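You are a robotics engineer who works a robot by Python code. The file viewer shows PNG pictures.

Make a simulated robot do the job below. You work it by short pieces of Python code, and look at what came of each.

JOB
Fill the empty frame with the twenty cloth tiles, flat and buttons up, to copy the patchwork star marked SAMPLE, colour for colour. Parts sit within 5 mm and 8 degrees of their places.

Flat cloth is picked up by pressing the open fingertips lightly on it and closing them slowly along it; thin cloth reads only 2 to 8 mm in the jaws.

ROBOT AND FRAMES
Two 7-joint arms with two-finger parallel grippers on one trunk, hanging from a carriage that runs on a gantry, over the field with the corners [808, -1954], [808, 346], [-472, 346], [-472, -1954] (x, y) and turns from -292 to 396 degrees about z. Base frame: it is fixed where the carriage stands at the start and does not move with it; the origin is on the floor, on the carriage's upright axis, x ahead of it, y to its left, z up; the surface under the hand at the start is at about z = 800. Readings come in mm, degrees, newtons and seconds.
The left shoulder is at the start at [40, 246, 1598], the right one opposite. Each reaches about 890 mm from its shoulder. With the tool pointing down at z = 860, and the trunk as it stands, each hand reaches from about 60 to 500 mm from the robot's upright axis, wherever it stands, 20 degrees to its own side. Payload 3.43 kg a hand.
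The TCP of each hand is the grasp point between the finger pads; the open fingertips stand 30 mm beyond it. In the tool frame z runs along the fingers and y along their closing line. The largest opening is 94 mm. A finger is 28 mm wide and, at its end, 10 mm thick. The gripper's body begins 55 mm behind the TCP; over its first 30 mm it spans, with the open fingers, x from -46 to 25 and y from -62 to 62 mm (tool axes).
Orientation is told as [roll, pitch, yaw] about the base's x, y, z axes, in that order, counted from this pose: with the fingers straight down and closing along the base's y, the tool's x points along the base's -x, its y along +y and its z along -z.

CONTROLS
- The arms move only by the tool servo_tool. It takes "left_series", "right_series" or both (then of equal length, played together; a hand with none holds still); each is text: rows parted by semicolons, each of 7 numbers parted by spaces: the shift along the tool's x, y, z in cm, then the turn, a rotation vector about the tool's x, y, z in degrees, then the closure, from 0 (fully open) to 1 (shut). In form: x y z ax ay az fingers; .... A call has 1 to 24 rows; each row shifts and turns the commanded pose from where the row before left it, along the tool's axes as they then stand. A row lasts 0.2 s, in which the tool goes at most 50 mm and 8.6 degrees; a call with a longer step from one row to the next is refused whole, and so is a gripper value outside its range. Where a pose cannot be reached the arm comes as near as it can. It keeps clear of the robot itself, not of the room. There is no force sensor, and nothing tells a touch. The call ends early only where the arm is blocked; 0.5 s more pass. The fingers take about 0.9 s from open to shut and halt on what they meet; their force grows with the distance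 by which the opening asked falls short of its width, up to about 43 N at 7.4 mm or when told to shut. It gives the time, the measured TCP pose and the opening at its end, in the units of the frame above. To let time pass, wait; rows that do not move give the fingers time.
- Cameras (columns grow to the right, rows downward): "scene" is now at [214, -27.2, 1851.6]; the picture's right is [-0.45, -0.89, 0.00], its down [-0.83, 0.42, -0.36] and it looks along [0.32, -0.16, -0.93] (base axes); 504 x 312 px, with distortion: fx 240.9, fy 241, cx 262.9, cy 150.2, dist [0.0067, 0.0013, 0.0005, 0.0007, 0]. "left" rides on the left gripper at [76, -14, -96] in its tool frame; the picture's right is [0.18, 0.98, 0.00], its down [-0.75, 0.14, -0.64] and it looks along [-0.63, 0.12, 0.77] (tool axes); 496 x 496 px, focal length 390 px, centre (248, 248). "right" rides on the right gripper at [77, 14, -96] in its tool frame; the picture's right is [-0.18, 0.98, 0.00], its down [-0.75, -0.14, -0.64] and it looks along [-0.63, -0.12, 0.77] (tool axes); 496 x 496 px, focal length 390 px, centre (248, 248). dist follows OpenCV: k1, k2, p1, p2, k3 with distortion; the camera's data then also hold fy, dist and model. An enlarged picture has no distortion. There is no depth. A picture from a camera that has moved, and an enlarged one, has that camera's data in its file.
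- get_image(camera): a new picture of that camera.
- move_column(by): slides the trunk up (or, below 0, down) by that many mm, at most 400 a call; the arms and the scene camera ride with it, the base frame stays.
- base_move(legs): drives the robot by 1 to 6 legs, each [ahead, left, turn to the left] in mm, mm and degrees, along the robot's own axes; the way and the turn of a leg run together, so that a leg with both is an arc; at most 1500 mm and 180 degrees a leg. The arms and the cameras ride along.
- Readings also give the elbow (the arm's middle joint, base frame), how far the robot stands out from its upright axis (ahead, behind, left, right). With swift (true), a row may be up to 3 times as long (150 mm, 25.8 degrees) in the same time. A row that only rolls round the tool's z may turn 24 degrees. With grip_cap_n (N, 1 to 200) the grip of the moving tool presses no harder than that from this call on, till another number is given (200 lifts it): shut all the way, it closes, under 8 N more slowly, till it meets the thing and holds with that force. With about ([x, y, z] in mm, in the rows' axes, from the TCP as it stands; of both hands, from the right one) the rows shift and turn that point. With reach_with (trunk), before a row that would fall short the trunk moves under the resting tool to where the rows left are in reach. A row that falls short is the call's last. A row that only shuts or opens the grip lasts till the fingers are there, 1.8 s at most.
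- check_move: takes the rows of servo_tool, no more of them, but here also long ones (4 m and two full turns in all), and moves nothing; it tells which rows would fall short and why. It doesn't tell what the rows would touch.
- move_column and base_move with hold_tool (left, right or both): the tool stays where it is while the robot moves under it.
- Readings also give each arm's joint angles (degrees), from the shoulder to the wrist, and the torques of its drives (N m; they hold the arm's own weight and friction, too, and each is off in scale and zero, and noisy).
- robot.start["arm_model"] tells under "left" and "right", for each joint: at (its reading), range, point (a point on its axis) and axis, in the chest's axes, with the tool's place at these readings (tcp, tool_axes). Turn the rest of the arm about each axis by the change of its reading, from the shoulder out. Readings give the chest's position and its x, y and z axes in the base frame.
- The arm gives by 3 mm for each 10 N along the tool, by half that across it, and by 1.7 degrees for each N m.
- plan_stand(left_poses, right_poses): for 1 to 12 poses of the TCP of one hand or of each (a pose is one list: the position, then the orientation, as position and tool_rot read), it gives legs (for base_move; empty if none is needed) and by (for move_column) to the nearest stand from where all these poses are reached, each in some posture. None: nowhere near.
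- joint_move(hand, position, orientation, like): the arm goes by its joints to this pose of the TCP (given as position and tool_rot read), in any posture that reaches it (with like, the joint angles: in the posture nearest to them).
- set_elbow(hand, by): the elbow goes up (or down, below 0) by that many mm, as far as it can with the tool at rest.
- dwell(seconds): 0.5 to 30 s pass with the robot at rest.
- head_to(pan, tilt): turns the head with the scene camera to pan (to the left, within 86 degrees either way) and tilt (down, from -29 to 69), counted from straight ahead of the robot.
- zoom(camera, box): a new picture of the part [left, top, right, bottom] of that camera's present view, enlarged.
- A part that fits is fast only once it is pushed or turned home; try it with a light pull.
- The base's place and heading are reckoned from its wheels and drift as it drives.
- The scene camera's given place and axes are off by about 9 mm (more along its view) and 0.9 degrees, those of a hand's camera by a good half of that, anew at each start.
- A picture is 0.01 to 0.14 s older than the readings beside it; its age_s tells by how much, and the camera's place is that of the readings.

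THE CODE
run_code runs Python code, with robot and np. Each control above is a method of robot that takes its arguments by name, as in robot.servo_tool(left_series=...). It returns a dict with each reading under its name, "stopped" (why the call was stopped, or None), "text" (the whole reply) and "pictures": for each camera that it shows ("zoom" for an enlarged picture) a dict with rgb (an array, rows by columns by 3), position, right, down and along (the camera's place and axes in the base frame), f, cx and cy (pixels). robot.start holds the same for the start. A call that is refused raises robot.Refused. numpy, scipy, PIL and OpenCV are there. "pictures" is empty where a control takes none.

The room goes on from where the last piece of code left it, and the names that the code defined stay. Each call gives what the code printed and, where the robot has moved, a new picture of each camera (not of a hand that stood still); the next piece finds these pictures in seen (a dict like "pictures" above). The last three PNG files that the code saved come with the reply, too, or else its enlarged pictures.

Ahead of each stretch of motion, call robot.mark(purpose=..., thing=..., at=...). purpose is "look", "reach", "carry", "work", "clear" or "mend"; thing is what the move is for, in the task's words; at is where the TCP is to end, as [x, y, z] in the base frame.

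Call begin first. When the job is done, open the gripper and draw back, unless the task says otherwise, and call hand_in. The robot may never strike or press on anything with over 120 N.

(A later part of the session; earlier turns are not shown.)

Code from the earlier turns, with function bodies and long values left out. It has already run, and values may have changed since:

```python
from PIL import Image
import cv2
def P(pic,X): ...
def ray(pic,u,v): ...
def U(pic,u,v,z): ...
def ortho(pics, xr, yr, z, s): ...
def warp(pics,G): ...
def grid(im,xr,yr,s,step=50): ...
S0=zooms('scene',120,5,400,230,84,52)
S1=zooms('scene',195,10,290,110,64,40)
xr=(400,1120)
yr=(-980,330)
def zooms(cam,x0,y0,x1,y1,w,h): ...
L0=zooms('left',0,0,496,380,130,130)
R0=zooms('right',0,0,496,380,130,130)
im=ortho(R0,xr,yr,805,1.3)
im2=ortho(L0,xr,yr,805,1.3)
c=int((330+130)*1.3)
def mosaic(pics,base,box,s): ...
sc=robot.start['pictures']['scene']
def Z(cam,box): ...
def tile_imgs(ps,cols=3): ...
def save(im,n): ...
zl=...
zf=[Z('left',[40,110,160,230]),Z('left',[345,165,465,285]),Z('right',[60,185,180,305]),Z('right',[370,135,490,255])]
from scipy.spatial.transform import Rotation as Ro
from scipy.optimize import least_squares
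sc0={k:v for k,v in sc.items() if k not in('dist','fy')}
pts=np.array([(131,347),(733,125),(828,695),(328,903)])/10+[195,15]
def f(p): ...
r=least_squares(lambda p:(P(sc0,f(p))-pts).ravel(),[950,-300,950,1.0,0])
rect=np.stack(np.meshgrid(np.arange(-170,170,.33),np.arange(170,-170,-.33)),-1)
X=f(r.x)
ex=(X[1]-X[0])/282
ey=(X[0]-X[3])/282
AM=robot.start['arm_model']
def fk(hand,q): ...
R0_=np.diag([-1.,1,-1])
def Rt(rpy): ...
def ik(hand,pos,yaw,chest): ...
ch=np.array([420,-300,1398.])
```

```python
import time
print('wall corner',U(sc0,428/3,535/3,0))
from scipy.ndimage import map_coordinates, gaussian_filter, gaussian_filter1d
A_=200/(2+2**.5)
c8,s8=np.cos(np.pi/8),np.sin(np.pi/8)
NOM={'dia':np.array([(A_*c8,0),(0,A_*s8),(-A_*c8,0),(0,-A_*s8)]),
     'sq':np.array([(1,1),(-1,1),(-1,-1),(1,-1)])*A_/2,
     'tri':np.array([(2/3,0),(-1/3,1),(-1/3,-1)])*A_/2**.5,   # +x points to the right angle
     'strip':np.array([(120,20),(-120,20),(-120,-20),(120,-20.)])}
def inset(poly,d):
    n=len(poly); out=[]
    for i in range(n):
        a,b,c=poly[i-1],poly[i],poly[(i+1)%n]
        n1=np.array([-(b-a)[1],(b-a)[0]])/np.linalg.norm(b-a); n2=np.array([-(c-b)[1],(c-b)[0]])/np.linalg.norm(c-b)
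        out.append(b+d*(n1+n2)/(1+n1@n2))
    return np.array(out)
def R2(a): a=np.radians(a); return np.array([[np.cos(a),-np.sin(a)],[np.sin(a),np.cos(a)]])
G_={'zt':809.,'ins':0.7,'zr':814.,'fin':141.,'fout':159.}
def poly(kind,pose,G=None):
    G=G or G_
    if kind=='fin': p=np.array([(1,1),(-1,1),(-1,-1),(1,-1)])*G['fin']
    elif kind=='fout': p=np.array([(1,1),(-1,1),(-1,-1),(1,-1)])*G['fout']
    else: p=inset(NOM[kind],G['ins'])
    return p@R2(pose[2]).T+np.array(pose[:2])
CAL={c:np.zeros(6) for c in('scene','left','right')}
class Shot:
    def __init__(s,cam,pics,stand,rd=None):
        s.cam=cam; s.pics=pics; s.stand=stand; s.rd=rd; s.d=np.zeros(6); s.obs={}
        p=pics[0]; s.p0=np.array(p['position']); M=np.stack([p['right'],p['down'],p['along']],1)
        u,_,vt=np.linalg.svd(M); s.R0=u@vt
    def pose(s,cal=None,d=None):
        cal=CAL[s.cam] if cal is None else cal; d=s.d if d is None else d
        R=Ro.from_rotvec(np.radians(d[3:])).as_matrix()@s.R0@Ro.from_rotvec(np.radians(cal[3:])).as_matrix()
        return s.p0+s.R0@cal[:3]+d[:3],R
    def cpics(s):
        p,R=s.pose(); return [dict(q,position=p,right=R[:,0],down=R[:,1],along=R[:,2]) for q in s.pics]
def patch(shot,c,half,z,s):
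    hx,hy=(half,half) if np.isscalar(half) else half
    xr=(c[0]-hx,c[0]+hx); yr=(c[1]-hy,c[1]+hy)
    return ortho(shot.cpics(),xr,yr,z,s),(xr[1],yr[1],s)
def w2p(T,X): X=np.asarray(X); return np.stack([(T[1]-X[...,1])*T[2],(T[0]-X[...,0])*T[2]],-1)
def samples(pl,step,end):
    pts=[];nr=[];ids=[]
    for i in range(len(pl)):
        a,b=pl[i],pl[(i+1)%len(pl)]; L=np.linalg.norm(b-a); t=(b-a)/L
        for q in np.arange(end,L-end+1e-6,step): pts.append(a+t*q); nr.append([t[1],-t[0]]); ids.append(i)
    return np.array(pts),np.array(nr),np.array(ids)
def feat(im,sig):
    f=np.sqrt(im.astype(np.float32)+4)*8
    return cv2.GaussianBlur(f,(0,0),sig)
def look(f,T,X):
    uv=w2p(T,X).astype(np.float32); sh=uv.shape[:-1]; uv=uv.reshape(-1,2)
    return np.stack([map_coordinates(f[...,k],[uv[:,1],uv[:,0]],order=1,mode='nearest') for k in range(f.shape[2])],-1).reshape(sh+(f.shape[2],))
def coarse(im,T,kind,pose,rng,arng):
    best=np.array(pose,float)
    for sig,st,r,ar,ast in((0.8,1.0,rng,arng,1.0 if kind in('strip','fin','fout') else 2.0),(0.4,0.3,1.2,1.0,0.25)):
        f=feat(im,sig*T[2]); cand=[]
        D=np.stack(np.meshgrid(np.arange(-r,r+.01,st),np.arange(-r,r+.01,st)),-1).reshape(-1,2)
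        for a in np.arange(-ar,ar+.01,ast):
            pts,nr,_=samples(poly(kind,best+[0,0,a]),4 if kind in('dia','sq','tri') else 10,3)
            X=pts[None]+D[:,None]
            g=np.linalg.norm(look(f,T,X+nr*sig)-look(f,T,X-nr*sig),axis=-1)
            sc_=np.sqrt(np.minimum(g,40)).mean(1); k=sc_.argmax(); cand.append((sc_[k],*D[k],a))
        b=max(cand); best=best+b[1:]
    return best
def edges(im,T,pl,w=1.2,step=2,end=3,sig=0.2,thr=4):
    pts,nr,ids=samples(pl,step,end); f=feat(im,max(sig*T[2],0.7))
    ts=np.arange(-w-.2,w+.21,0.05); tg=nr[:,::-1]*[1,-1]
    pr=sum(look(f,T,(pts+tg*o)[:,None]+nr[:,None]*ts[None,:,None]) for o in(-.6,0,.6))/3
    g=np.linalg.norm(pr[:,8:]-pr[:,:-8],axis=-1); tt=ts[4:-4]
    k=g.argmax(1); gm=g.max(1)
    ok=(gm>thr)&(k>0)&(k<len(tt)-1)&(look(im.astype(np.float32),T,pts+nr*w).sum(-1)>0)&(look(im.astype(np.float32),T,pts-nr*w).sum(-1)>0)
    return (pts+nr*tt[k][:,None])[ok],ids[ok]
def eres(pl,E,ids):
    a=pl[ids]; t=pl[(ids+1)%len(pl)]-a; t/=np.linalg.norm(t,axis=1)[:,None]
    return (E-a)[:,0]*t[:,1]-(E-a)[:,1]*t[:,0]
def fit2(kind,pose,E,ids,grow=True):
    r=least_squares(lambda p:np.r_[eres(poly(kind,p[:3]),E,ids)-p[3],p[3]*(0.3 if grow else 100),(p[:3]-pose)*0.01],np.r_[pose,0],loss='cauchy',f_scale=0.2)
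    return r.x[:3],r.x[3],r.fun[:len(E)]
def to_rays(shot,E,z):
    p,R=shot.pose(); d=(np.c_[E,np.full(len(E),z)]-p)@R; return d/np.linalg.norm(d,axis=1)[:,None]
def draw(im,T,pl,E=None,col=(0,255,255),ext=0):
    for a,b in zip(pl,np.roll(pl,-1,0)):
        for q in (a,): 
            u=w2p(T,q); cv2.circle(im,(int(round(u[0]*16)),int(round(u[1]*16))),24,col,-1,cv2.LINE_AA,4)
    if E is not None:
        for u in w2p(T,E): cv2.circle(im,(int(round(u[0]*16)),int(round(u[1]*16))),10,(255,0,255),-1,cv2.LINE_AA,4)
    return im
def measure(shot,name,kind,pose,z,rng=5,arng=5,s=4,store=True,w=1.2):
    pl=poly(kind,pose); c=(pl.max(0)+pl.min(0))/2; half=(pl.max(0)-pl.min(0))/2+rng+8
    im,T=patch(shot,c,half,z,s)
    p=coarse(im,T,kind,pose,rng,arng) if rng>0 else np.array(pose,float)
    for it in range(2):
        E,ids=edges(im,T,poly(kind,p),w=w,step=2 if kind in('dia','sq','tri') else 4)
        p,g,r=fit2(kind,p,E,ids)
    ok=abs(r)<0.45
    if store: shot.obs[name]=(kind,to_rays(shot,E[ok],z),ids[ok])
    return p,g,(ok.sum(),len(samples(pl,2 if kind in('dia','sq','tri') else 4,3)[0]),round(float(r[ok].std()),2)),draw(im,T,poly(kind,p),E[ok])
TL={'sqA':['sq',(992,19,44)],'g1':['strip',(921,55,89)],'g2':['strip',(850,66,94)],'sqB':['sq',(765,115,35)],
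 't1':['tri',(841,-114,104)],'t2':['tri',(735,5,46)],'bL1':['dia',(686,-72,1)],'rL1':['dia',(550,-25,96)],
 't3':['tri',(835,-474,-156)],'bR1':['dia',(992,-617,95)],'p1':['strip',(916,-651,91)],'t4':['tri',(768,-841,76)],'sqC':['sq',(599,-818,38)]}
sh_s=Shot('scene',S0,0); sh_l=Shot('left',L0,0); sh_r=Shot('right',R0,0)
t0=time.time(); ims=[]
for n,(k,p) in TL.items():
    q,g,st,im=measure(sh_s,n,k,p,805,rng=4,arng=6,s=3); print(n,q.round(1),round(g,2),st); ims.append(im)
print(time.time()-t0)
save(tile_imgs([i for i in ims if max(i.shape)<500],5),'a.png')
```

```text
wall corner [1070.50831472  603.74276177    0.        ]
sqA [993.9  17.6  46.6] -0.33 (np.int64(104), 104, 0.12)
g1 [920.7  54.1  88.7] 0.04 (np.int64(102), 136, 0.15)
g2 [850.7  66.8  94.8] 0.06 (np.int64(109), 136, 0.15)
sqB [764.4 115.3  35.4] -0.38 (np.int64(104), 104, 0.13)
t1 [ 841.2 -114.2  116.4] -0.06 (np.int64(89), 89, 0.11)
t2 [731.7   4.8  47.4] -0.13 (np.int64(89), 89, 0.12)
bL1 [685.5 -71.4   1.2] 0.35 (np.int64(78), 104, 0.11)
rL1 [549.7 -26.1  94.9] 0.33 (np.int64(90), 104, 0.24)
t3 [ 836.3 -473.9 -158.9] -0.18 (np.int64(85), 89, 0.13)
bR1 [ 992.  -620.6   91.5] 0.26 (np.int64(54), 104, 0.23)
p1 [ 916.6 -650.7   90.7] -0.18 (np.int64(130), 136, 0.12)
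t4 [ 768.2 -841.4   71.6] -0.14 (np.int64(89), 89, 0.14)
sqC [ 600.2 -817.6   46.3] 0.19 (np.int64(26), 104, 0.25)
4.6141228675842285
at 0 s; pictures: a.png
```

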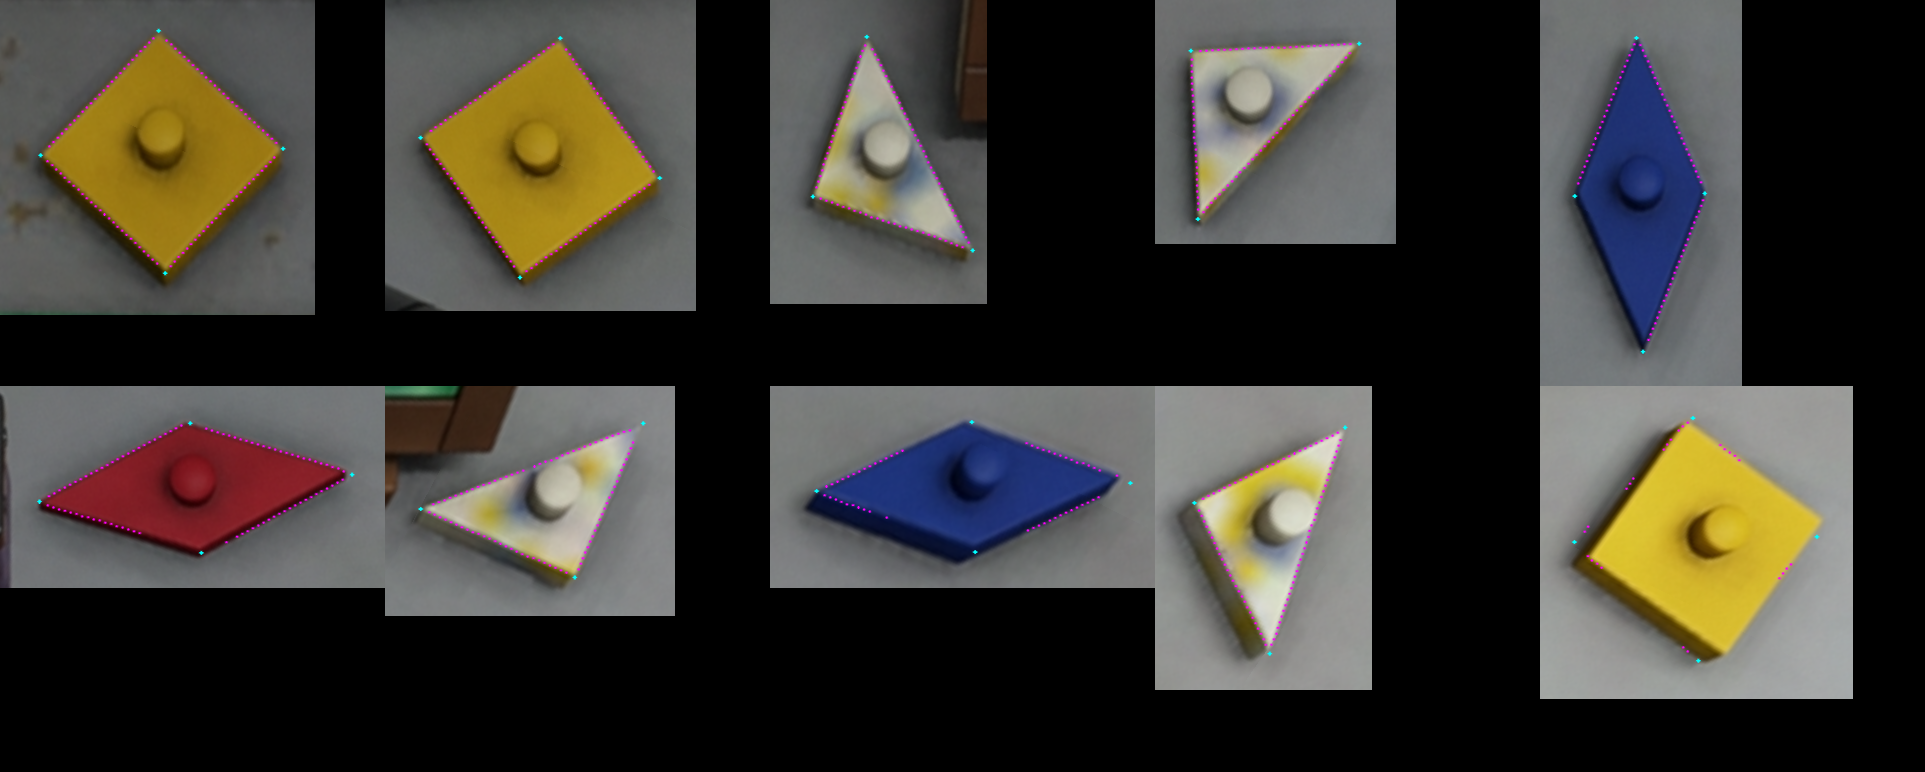

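```python
def facing(pts,nr,cam,z):
    return ((cam[:2]-pts)*nr).sum(1)/(cam[2]-z)>0.04
def gscore(d,near):
    g=np.linalg.norm(d,axis=-1)
    return np.where(near,np.where(d.sum(-1)<0,np.linalg.norm(np.minimum(d,0),axis=-1)*1.2,0),g)
def coarse(im,T,kind,pose,rng,arng,cam,z):
    best=np.array(pose,float); sg=-1 if kind=='fin' else 1
    for sig,st,r,ar,ast in((0.8,1.0,rng,arng,1.0 if kind in('strip','fin','fout') else 2.0),(0.4,0.3,1.2,1.0,0.25)):
        f=feat(im,sig*T[2]); cand=[]
        D=np.stack(np.meshgrid(np.arange(-r,r+.01,st),np.arange(-r,r+.01,st)),-1).reshape(-1,2)
        for a in np.arange(-ar,ar+.01,ast):
            pts,nr,_=samples(poly(kind,best+[0,0,a]),4 if kind in('dia','sq','tri') else 10,3); nr=nr*sg
            X=pts[None]+D[:,None]
            g=gscore(look(f,T,X+nr*sig)-look(f,T,X-nr*sig),facing(pts,nr,cam,z)[None])
            sc_=np.sqrt(np.minimum(g,40)).mean(1); k=sc_.argmax(); cand.append((sc_[k],*D[k],a))
        b=max(cand); best=best+b[1:]
    return best
def edges(im,T,pl,cam,z,sg=1,w=1.2,step=2,end=3,sig=0.2,thr=3):
    pts,nr,ids=samples(pl,step,end); nr=nr*sg; f=feat(im,max(sig*T[2],0.7))
    ts=np.arange(-w-.2,w+.21,0.05); tg=nr[:,::-1]*[1,-1]
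    pr=sum(look(f,T,(pts+tg*o)[:,None]+nr[:,None]*ts[None,:,None]) for o in(-.6,0,.6))/3
    g=gscore(pr[:,8:]-pr[:,:-8],facing(pts,nr,cam,z)[:,None]); tt=ts[4:-4]
    k=g.argmax(1); gm=g.max(1)
    ok=(gm>thr)&(k>0)&(k<len(tt)-1)&(look(im.astype(np.float32),T,pts+nr*(w+1)).sum(-1)>0)&(look(im.astype(np.float32),T,pts-nr*(w+1)).sum(-1)>0)
    return (pts+nr*tt[k][:,None])[ok],ids[ok]
def measure(shot,name,kind,pose,z,rng=5,arng=5,s=4,store=True,w=1.2):
    pl=poly(kind,pose); c=(pl.max(0)+pl.min(0))/2; half=(pl.max(0)-pl.min(0))/2+rng+8
    im,T=patch(shot,c,half,z,s); cam=shot.pose()[0]
    p=coarse(im,T,kind,pose,rng,arng,cam,z) if rng>0 else np.array(pose,float)
    step=2 if kind in('dia','sq','tri') else 4; g=0
    for it in range(2):
        E,ids=edges(im,T,inset(poly(kind,p),-g),cam,z,-1 if kind=='fin' else 1,w=w,step=step)
        p,g,r=fit2(kind,p,E,ids)
    ok=abs(r)<0.45
    if store: shot.obs[name]=(kind,to_rays(shot,E[ok],z),ids[ok])
    return p,g,(int(ok.sum()),len(samples(pl,step,3)[0]),round(float(r[ok].std()),2)),draw(im,T,poly(kind,p),E[ok])
def sheet(ims,W=1800):
    rows=[];cur=[];w=0
    for i in ims:
        if w+i.shape[1]>W and cur: rows.append(cur);cur=[];w=0
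        cur.append(i); w+=i.shape[1]+3
    rows.append(cur); H=sum(max(i.shape[0] for i in r)+3 for r in rows)
    out=np.zeros((H,max(sum(i.shape[1]+3 for i in r) for r in rows),3),np.uint8); y=0
    for r in rows:
        x=0
        for i in r: out[y:y+i.shape[0],x:x+i.shape[1]]=i; x+=i.shape[1]+3
        y+=max(i.shape[0] for i in r)+3
    return out
TL['sqC'][1]=(600,-818,53); TL['t1'][1]=(841,-114,116); TL['bR1'][1]=(993,-619,95)
ims=[]
for n,(k,p) in TL.items():
    q,g,st,im=measure(sh_s,n,k,p,805,rng=4,arng=6,s=3); print(n,q.round(1),round(g,2),st); TL[n][1]=q
    if n in('bL1','rL1','bR1','sqC'): ims.append(im)
for sh,lst in((sh_l,[('sqB','sq',(787,107,35)),('t2','tri',(754,-4,47)),('rL1','dia',(571,-35,96)),('rL2','dia',(670,130,75)),('bL2','dia',(572,124,62)),('g2','strip',(873,59,95))]),
              (sh_r,[('t3','tri',(873,-480,-159)),('rR1','dia',(731,-513,27)),('bR2','dia',(560,-559,41)),('sqD','sq',(676,-670,55))])):
    for n,k,p in lst:
        q,g,st,im=measure(sh,n,k,p,805,rng=4,arng=6,s=3); print(sh.cam,n,q.round(1),round(g,2),st); ims.append(im)
        if n not in TL: TL[n]=[k,q]
save(sheet(ims),'a.png')
ims=[]
for sh,p in((sh_s,(628,-296,0)),(sh_r,(660,-300,0))):
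    for k in('fout','fin'):
        q,g,st,im=measure(sh,k,k,p,808,rng=6,arng=1,s=2.5,w=2); print(sh.cam,k,q.round(1),round(g,2),st)
    ims.append(im)
save(sheet(ims),'b.png')
```

```text
sqA [993.9  17.6  46.6] -0.34 (104, 104, 0.13)
g1 [920.8  55.9  88.7] 0.06 (119, 136, 0.19)
g2 [850.7  66.8  94.8] 0.06 (115, 136, 0.16)
sqB [764.4 115.3  35.4] -0.38 (104, 104, 0.13)
t1 [ 841.2 -114.2  116.3] -0.06 (87, 89, 0.11)
t2 [731.7   4.8  47.4] -0.12 (87, 89, 0.12)
bL1 [687.6 -71.5   1.4] -0.46 (100, 104, 0.15)
rL1 [550.2 -24.8  95.9] -0.26 (100, 104, 0.1)
t3 [ 836.3 -473.9 -159. ] -0.18 (86, 89, 0.13)
bR1 [ 992.9 -618.7   92.8] -0.59 (97, 104, 0.16)
p1 [ 916.6 -654.5   90.7] -0.2 (125, 136, 0.12)
t4 [ 768.2 -841.4   71.5] -0.13 (87, 89, 0.14)
sqC [ 600.6 -820.6   54.5] -0.46 (102, 104, 0.19)
left sqB [785.7 107.3  35.6] -0.05 (104, 104, 0.09)
left t2 [753.8  -4.5  47.5] 0.02 (88, 89, 0.13)
left rL1 [570.8 -35.3  95.9] -0.35 (81, 104, 0.07)
left rL2 [670.4 130.8  77.7] 0.03 (100, 104, 0.06)
left bL2 [572.4 123.3  63.1] -0.08 (96, 104, 0.13)
left g2 [872.8  57.6  95. ] 0.12 (107, 136, 0.18)
right t3 [ 871.6 -480.5 -158.4] 0.21 (82, 89, 0.11)
right rR1 [ 731.3 -513.2   27. ] -0.01 (83, 104, 0.06)
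right bR2 [ 559.9 -558.9   41.4] 0.03 (76, 104, 0.04)
right sqD [ 676.3 -670.2   55.7] 0.17 (104, 104, 0.12)
scene fout [ 629.4 -298.1   -0. ] 0.35 (159, 316, 0.18)
scene fin [ 6.274e+02 -2.961e+02 -1.000e-01] -0.99 (205, 280, 0.16)
right fout [ 6.601e+02 -3.011e+02  3.000e-01] 0.0 (142, 316, 0.12)
right fin [ 6.595e+02 -3.007e+02  5.000e-01] 0.95 (149, 280, 0.17)
at 0 s; pictures: a.png, b.png
```

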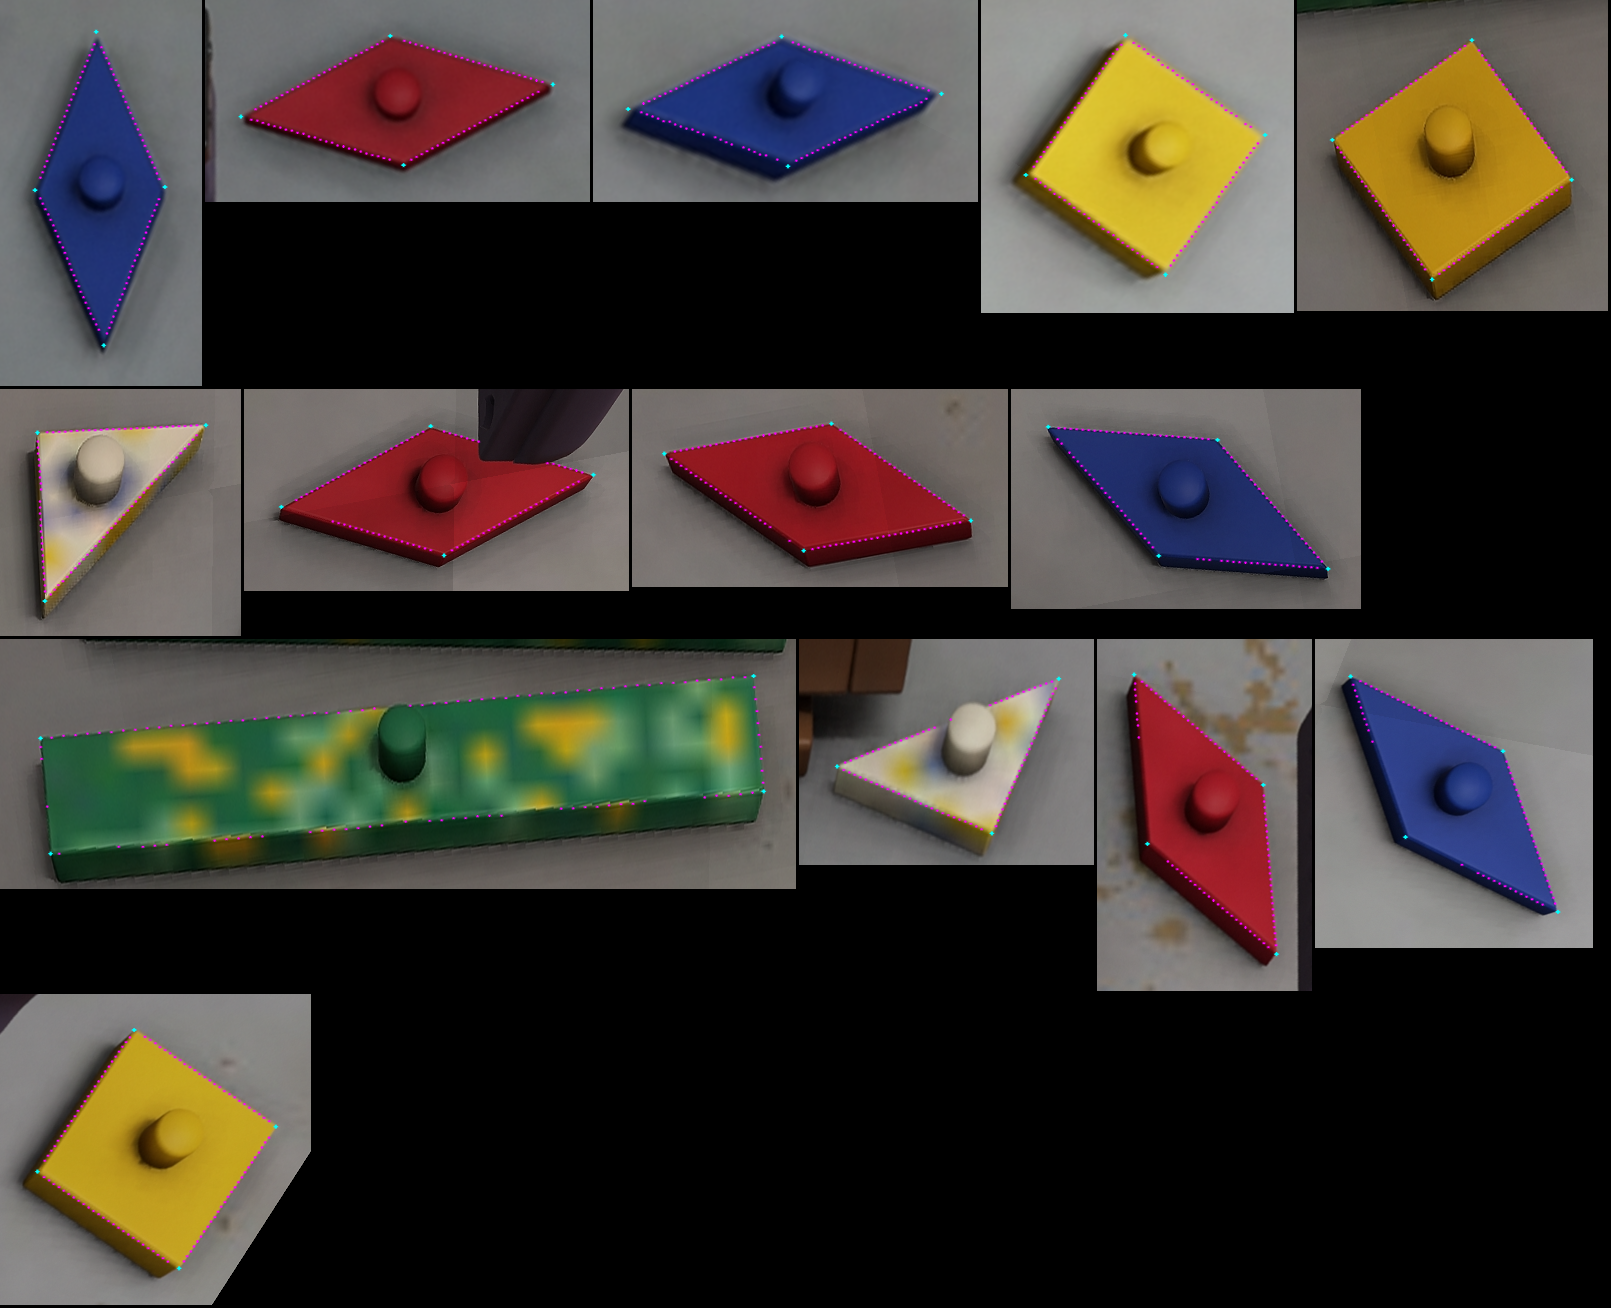

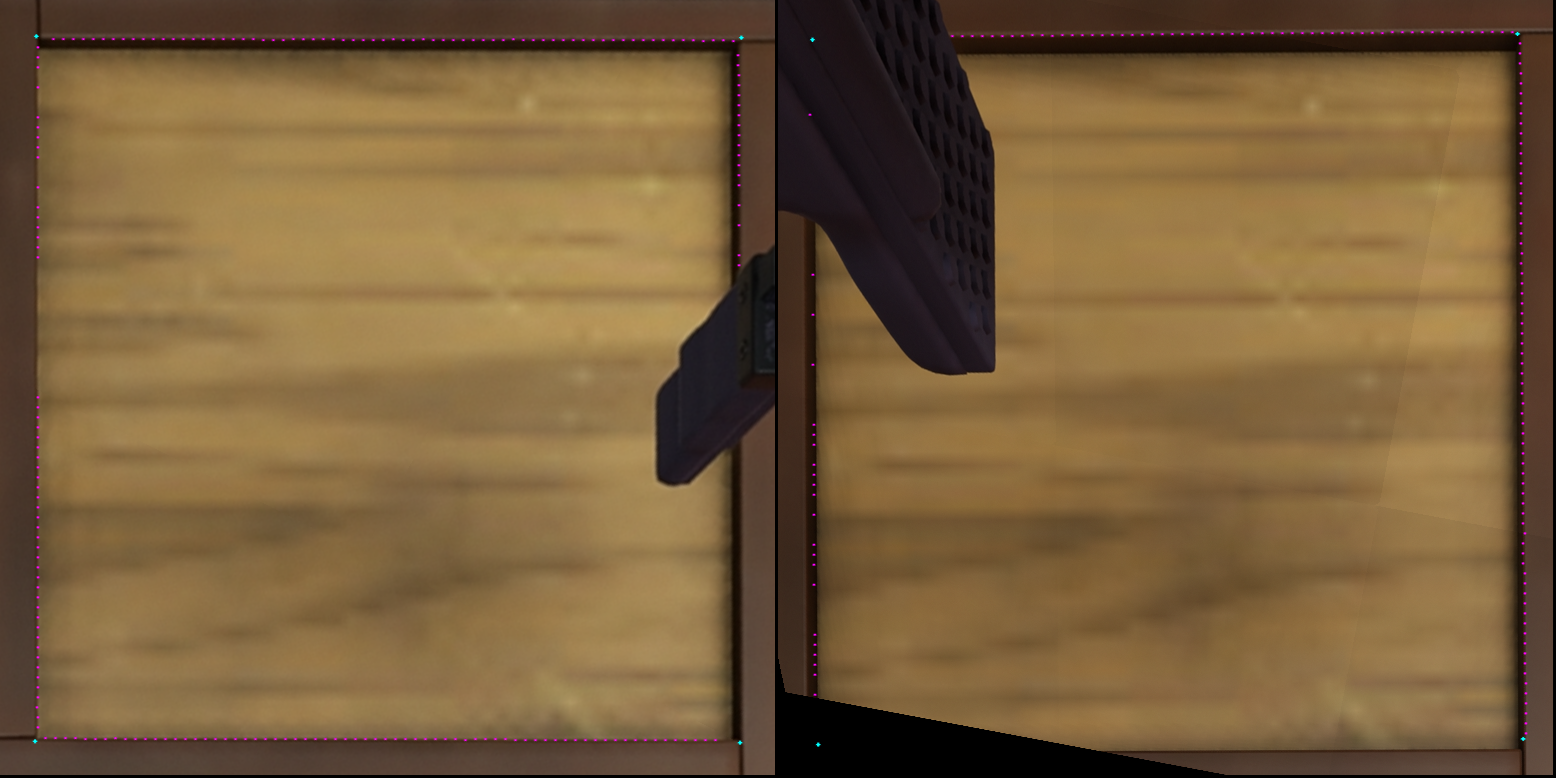

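```python
from scipy.sparse import lil_matrix
OBJ={n:[k,np.array(p,float),'zt'] for n,(k,p) in TL.items()}
FR=np.array([650.,-300,0]); G_['zf']=814.; ST0=np.zeros(3)
SHOTS=[sh_s,sh_l,sh_r]
def compress(kind,rays,ids):
    out=[];oi=[]
    for e in np.unique(ids):
        r=rays[ids==e]
        if len(r)<6: continue
        xy=r[:,:2]/r[:,2:]; m=xy.mean(0); u,s,vt=np.linalg.svd(xy-m,full_matrices=False); t=(xy-m)@vt[0]
        for q in(-1,1): v=np.r_[m+vt[0]*t.std()*q,1]; out.append(v/np.linalg.norm(v)); oi.append(e)
    return np.array(out),np.array(oi,int)
SIG={'scene':(9,0.9),'left':(4,0.5),'right':(4,0.5)}
DS=[0.6,0.12]
def BA(shots,free_stand=True,verbose=True):
    global FR,ST0
    names=sorted({n for s in shots for n in s.obs if n not in('fin','fout')})
    gk=['zt','ins','zr','fin','fout','zf']; gp=np.array([809,.7,814,141,159,814.]); gs=np.array([10,.5,10,2,3,10.])
    cams=list(CAL)
    x0=np.r_[np.concatenate([CAL[c] for c in cams]),[G_[k] for k in gk],FR,ST0,np.concatenate([s.d for s in shots]),np.concatenate([OBJ[n][1] for n in names])]
    oS=30; oO=oS+6*len(shots)
    ob=[]
    for i,s in enumerate(shots):
        for n,(k,r,ids) in s.obs.items():
            r2,i2=compress(k,r,ids)
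            if len(i2): ob.append((i,n,k,r2,i2))
    def res(x,split=False):
        G=dict(zip(gk,x[18:24])); out=[]
        ps=[]
        for i,s in enumerate(shots):
            c=cams.index(s.cam); p,R=s.pose(x[6*c:6*c+6],x[oS+6*i:oS+6*i+6])
            if s.stand==0 and free_stand:
                Rz=np.eye(3); Rz[:2,:2]=R2(x[29]); p=Rz@p+[x[27],x[28],0]; R=Rz@R
            ps.append((p,R))
        for i,n,k,r,ids in ob:
            p,R=ps[i]
            if k in('fin','fout'): pose=x[24:27]; z=G['zr']
            else: j=names.index(n); pose=x[oO+3*j:oO+3*j+3]; z=G[OBJ[n][2]]
            d=r@R.T; E=p[:2]+d[:,:2]*((z-p[2])/d[:,2])[:,None]
            sg=0.1+0.00025*np.linalg.norm(np.r_[E.mean(0),z]-p)*(1.3 if shots[i].cam=='scene' else 1)
            out.append(eres(poly(k,pose,G),E,ids)/sg)
        if split: return out
        pr=[x[6*c:6*c+6]/np.repeat(SIG[cn],3) for c,cn in enumerate(cams)]+[(x[18:24]-gp)/gs,x[27:30]/[10,10,1]]
        pr+=[x[oS+6*i:oS+6*i+6]/np.repeat(DS,3) for i in range(len(shots))]
        o=np.concatenate(out); o=np.sign(o)*np.sqrt(4*np.log1p(o*o/4))
        return np.concatenate([o]+pr)
    m=len(res(x0)); sp=lil_matrix((m,len(x0))); row=0
    for i,n,k,r,ids in ob:
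        sl=slice(row,row+len(ids)); c=cams.index(shots[i].cam)
        sp[sl,6*c:6*c+6]=1; sp[sl,18:30]=1; sp[sl,oS+6*i:oS+6*i+6]=1
        if k not in('fin','fout'): j=names.index(n); sp[sl,oO+3*j:oO+3*j+3]=1
        row+=len(ids)
    for j in list(range(24))+[27,28,29]+list(range(oS,oO)): sp[row,j]=1; row+=1
    from scipy.optimize._numdiff import approx_derivative, group_columns
    sp=sp.tocsr(); gr=group_columns(sp)
    jac=lambda x:approx_derivative(res,x,method='2-point',abs_step=1e-4,sparsity=(sp,gr)).toarray()
    r=least_squares(res,x0,jac=jac,max_nfev=60,x_scale='jac',ftol=1e-5); x=r.x
    sd=np.sqrt(np.diag(np.linalg.inv(r.jac.T@r.jac+1e-8*np.eye(len(x)))))
    for c,cn in enumerate(cams): CAL[cn]=x[6*c:6*c+6].copy()
    G_.update(zip(gk,map(float,x[18:24]))); FR=x[24:27].copy(); ST0=x[27:30].copy()
    for i,s in enumerate(shots): s.d=x[oS+6*i:oS+6*i+6].copy()
    for j,n in enumerate(names): OBJ[n][1]=x[oO+3*j:oO+3*j+3].copy()
    if verbose:
        np.set_printoptions(suppress=True,linewidth=160)
        for c,cn in enumerate(cams): print(cn,CAL[cn].round(2),'+-',sd[6*c:6*c+6].round(2))
        print({k:(round(G_[k],2),round(float(s),2)) for k,s in zip(gk,sd[18:24])},'FR',FR.round(2),sd[24:27].round(2),'ST0',ST0.round(2))
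        o=res(x,True); print('rms',np.concatenate(o).std().round(2),'bad',[(i,n,round(float(abs(q).max()),1)) for (i,n,*_),q in zip(ob,o) if abs(q).max()>3.5])
# starting values: shift the scene-based poses toward the hand cameras' frame
for n in OBJ:
    if n not in('rL2','bL2','rR1','bR2','sqD'): OBJ[n][1]+= [27,-7,0]
CAL['scene'][3]=-1.3*0
p_,R_=sh_s.pose(); CAL['scene'][3:]=np.degrees(R_.T@np.array([-7/1050,-27/1150,0]))
BA(SHOTS,False)
for n,o in OBJ.items(): print(n,o[1].round(1))
robot.mark(purpose='look',thing='frame and cloth tiles',at=[458,71,1112])
r=robot.head_to(pan=0,tilt=69); print(r['stopped'])
robot.mark(purpose='reach',thing='cloth tiles',at=[909,-667,1119])
r=robot.base_move(legs=[[385,-300,0]]); print(r['text'])
```

```text
scene [ -1.63 -17.51   1.92   0.26  -0.14  -0.45] +- [3.99 4.64 4.29 0.24 0.21 0.31]
left [ 3.79  1.66  0.95  0.08  0.07 -0.17] +- [3.01 2.94 2.78 0.18 0.25 0.26]
right [-3.5  -2.67 -2.33  0.23  0.15 -0.06] +- [3.08 2.97 2.78 0.18 0.25 0.26]
{'zt': (804.48, 3.26), 'ins': (0.73, 0.1), 'zr': (810.88, 3.32), 'fin': (140.77, 0.68), 'fout': (158.09, 0.77), 'zf': (814.0, 10.0)} FR [ 651.17 -302.55    0.48] [3.28 3.22 0.32] ST0 [0. 0. 0.]
rms 0.54 bad []
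sqA [1019.2   15.7   47.1]
g1 [1005.6 4730.3   89.3]
g2 [873.9  62.7  95.3]
sqB [786.6 112.3  35.8]
t1 [ 866.3 -118.3  116.9]
t2 [755.1   0.4  47.7]
bL1 [711.  -76.6   1.8]
rL1 [572.  -31.   96.3]
t3 [ 864.8 -481.1 -158.4]
bR1 [1024.8 -626.2   93.4]
p1 [ 948.  -661.8   91.2]
t4 [ 799.8 -852.6   71.9]
sqC [ 630.3 -832.7   54.9]
rL2 [671.1 135.5  77.9]
bL2 [573.2 127.6  63.3]
rR1 [ 725.3 -514.1   27.3]
bR2 [ 554.5 -560.5   41.6]
sqD [ 670.7 -670.9   55.9]
None
time_s: 4.3
left_position: [841.7, -229.7, 1111.1]
left_tool_rot: [0.0, 0.0, 0.4]
left_gripper_width: 94.1
left_joint angles: [9.5, -4.2, -21.7, 89.4, -2.3, -99.9, 24.4]
left_joint torques: [12.91, -5.67, 0.29, 8.21, -0.18, 0.04, -0.1]
left_elbow: [508.1, -97.5, 1273.0]
right_position: [910.5, -668.5, 1118.2]
right_tool_rot: [0.1, 0.0, 0.4]
right_gripper_width: 94.1
right_joint angles: [17.7, 4.3, 13.7, 80.3, -0.8, -98.5, -13.6]
right_joint torques: [14.83, 3.97, -0.09, 9.45, 0.08, 0.09, 0.0]
right_elbow: [554.7, -583.4, 1285.9]
trunk travel left (down, up): [-751.0, 30.0]
robot x, y, heading: [386.3, -304.2, 0.4]
stands out: [569.0, 94.0, 308.0, 429.0]
chest position: [384.6, -304.5, 1597.8]
chest axes: [[1.0, 0.0062, -0.0002], [-0.0062, 1.0, 0.0002], [0.0002, -0.0002, 1.0]]
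head pan, tilt: [-0.1, 68.8]
at 4 s; pictures: scene, right, left
```

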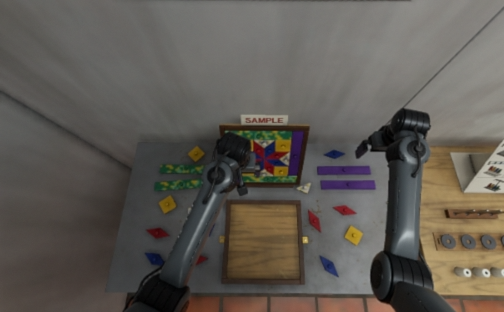

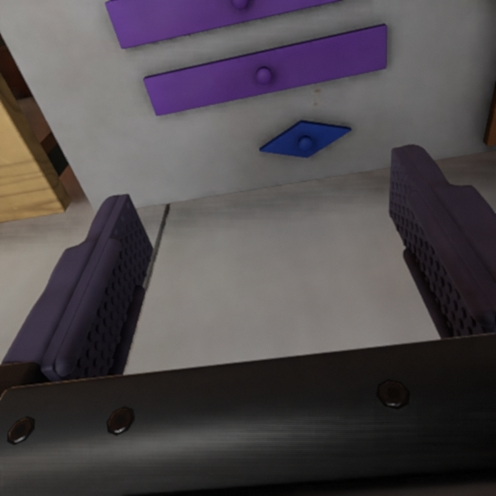

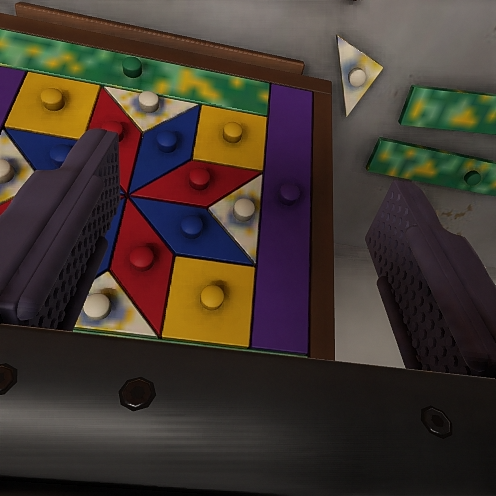

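```python
RD=r
OBJ['g1'][1]=np.array([946,51,89.3])
import inspect
S2=zooms('scene',130,130,440,300,84,52)
L1=zooms('left',0,0,496,370,125,125); R1=zooms('right',90,0,410,170,110,110)
s_s=Shot('scene',S2,1,r); s_l=Shot('left',L1,1,r); s_r=Shot('right',R1,1,r)
xr=(420,1120); yr=(-930,250)
im=ortho(s_s.cpics(),xr,yr,G_['zt'],1.4); T=(xr[1],yr[1],1.4)
for n,o in OBJ.items(): draw(im,T,poly(o[0],o[1]))
draw(im,T,poly('fin',FR))
save(grid(im,xr,yr,1.4),'a.png')
save(tile_imgs([Z('left',[85,150,168,233]),Z('left',[235,70,318,153]),Z('left',[215,220,298,303]),Z('left',[260,290,343,373])],2),'b.png')
for c,h in(('left',s_l),('right',s_r)):
    Rr=Rt(r[c+'_tool_rot']); print(c,Rr.T@(h.p0-r[c+'_position']), (Rr.T@h.R0).round(4).tolist())
for c,h in(('left',sh_l),('right',sh_r)):
    Rr=Rt(robot.start[c+'_tool_rot']); print(c,Rr.T@(h.p0-robot.start[c+'_position']), (Rr.T@h.R0).round(4).tolist())
print(r['left_position'],r['left_tool_rot'],type(r['left_position']))
```

```text
left [ 75.01266741 -15.87670395 -96.4       ] [[0.1839, -0.7549, -0.6296], [0.983, 0.1398, 0.1194], [-0.0021, -0.6408, 0.7677]]
right [ 78.10663981  13.81419325 -96.57603679] [[-0.1845, -0.7535, -0.631], [0.9828, -0.1406, -0.1195], [0.0013, -0.6423, 0.7665]]
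left [ 75.66656387 -15.         -95.36808225] [[0.1835, -0.7514, -0.6338], [0.983, 0.1404, 0.1181], [0.0002, -0.6447, 0.7644]]
right [ 78.26616393  13.5        -95.77378338] [[-0.1843, -0.7565, -0.6275], [0.9829, -0.1415, -0.1181], [0.0005, -0.6385, 0.7696]]
[841.7, -229.7, 1111.1] [0.0, 0.0, 0.4] <class 'list'>
at 4 s; pictures: a.png, b.png
```

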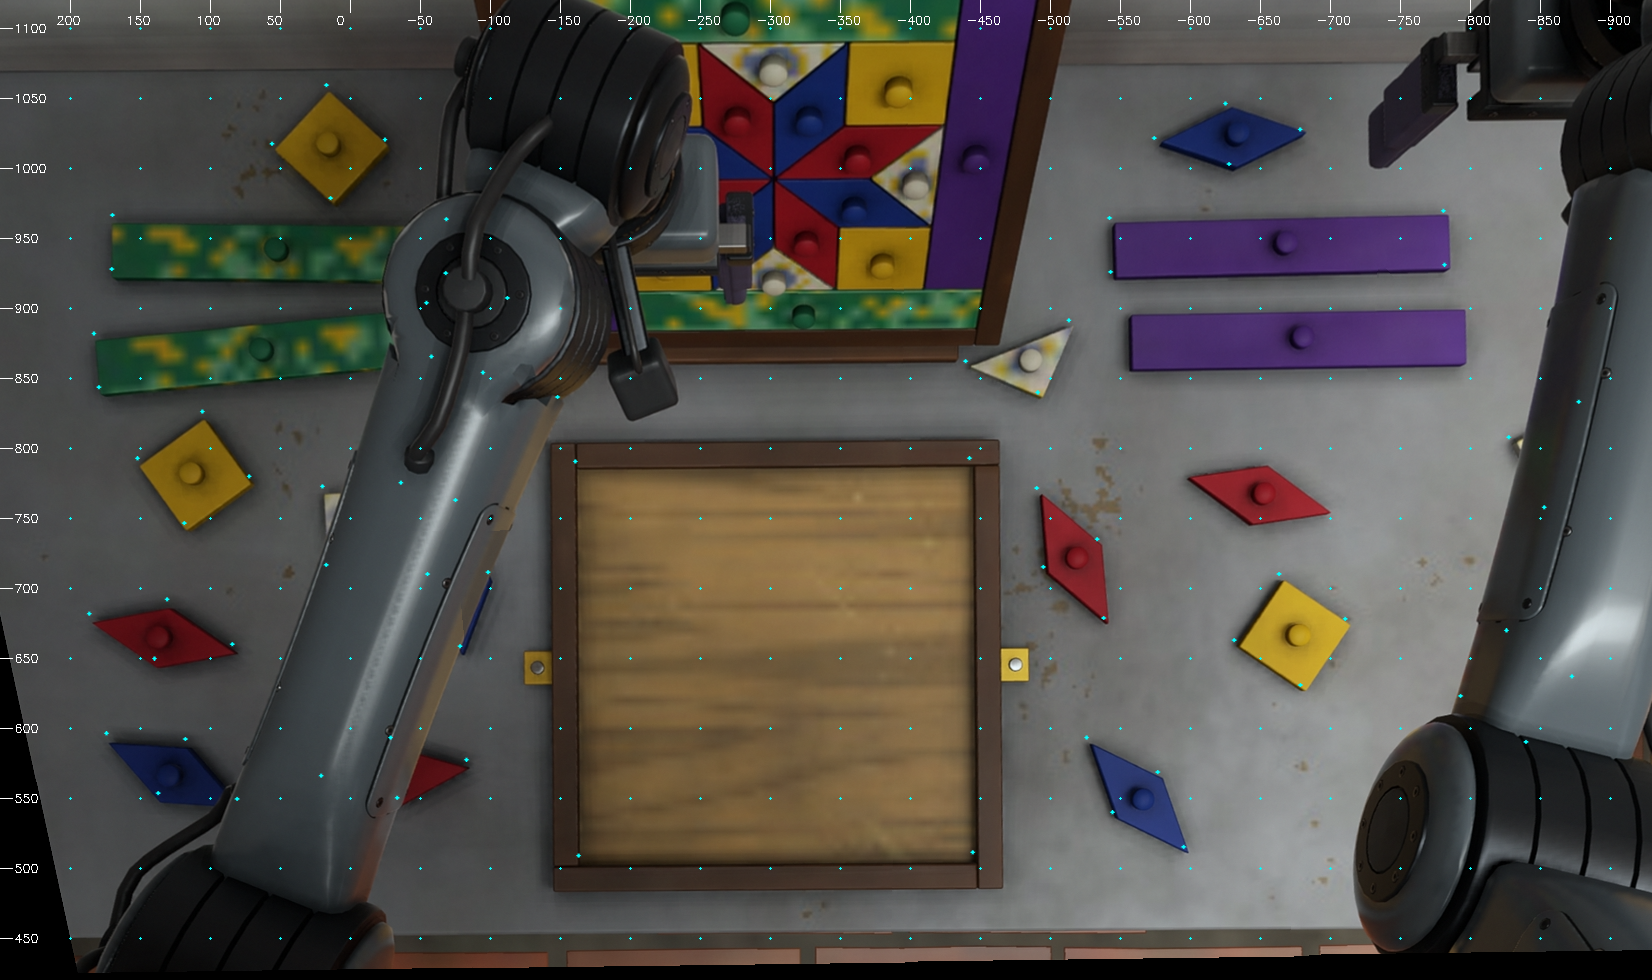

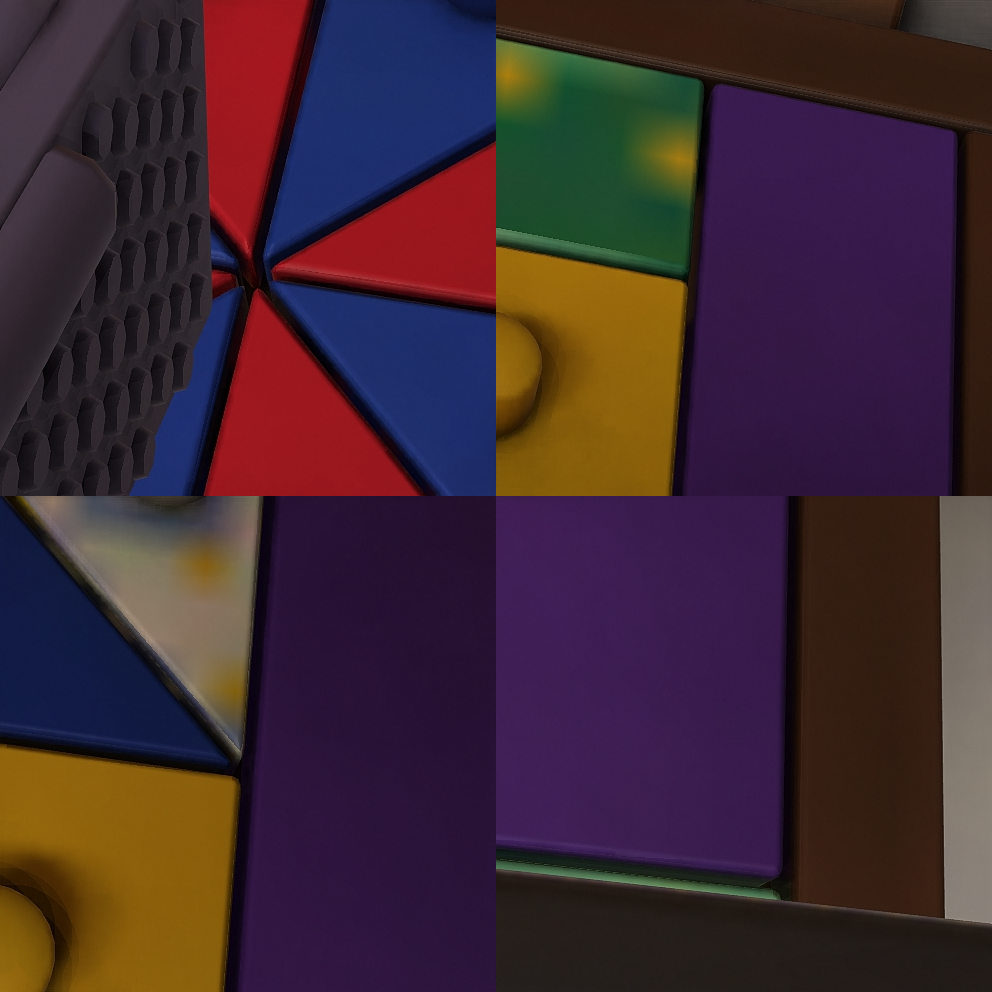

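```python
OBJ['p2']=['strip',np.array([879,-676,91.]),'zt']; OBJ['rR2']=['dia',np.array([766,-650,77.]),'zt']
ims=[]
for sh,lst,off in((s_s,['sqA','sqB','rL2','bL2','t3','bR1','p1','p2','rR1','rR2','sqD','bR2'],(-4,-3,0)),(s_l,['t1','g1'],(0,0,0)),(s_r,['bR1','p1','p2'],(0,0,0))):
    for n in lst:
        k,p,_=OBJ[n]
        q,g,st,im=measure(sh,n,k,p+(off if n not in('p2','rR2') else 0),G_['zt'],rng=5,arng=2,s=3); print(sh.cam,n,q.round(1),round(g,2),st); ims.append(im)
for k in('fout','fin'):
    q,g,st,im=measure(s_s,k,k,FR+(-5,-3,0),G_['zr'],rng=4,arng=0.5,s=2.5,w=1.5); print(k,q.round(1),round(g,2),st)
save(sheet(ims),'a.png')
SHOTS+= [s_s,s_l,s_r]
for s_,n in ((sh_s,'g1'),): print(np.bincount(s_.obs[n][2]))
def compress(kind,rays,ids):
    out=[];oi=[]
    for e in np.unique(ids):
        r=rays[ids==e]
        if len(r)<5: continue
        xy=r[:,:2]/r[:,2:]; m=xy.mean(0); u,s,vt=np.linalg.svd(xy-m,full_matrices=False); t=(xy-m)@vt[0]
        for q in(-1,1): v=np.r_[m+vt[0]*t.std()*q,1]; out.append(v/np.linalg.norm(v)); oi.append(e)
    return np.array(out),np.array(oi,int)
save(tile_imgs([Z('right',[120,170,244,294]),Z('scene',[380,20,504,160])],2),'b.png')
```

```text
scene sqA [1015.    13.8   47.2] 0.03 (104, 104, 0.12)
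scene sqB [781.1 110.9  35.9] 0.1 (104, 104, 0.08)
scene rL2 [664.8 134.2  77.9] -0.05 (104, 104, 0.17)
scene bL2 [566.2 126.4  63.6] -0.28 (87, 104, 0.1)
scene t3 [ 861.  -484.6 -158.2] 0.1 (88, 89, 0.1)
scene bR1 [1022.4 -631.    93.6] -0.08 (103, 104, 0.12)
scene p1 [ 944.7 -665.7   91.4] 0.27 (135, 136, 0.15)
scene p2 [ 877.9 -677.3   90.9] 0.33 (130, 136, 0.1)
scene rR1 [ 721.4 -517.7   27.3] -0.12 (104, 104, 0.11)
scene rR2 [ 767.2 -649.7   75.9] -0.14 (101, 104, 0.11)
scene sqD [ 666.2 -674.7   55.9] 0.09 (104, 104, 0.09)
scene bR2 [ 549.6 -564.4   41.1] 0.15 (100, 104, 0.18)
left t1 [ 860.1 -115.5  116.6] 0.19 (90, 89, 0.05)
left g1 [939.4  55.7  89.3] 0.25 (79, 136, 0.14)
right bR1 [1022.4 -627.9   93.8] 0.05 (85, 104, 0.06)
right p1 [ 944.5 -662.7   91.4] 0.31 (128, 136, 0.07)
right p2 [ 878.4 -674.5   91. ] 0.0 (59, 136, 0.08)
fout [ 644.7 -304.5    0.4] 1.38 (204, 312, 0.15)
fin [ 643.1 -305.9    0.5] -0.0 (137, 276, 0.18)
[59  5 51  4]
at 4 s; pictures: a.png, b.png
```

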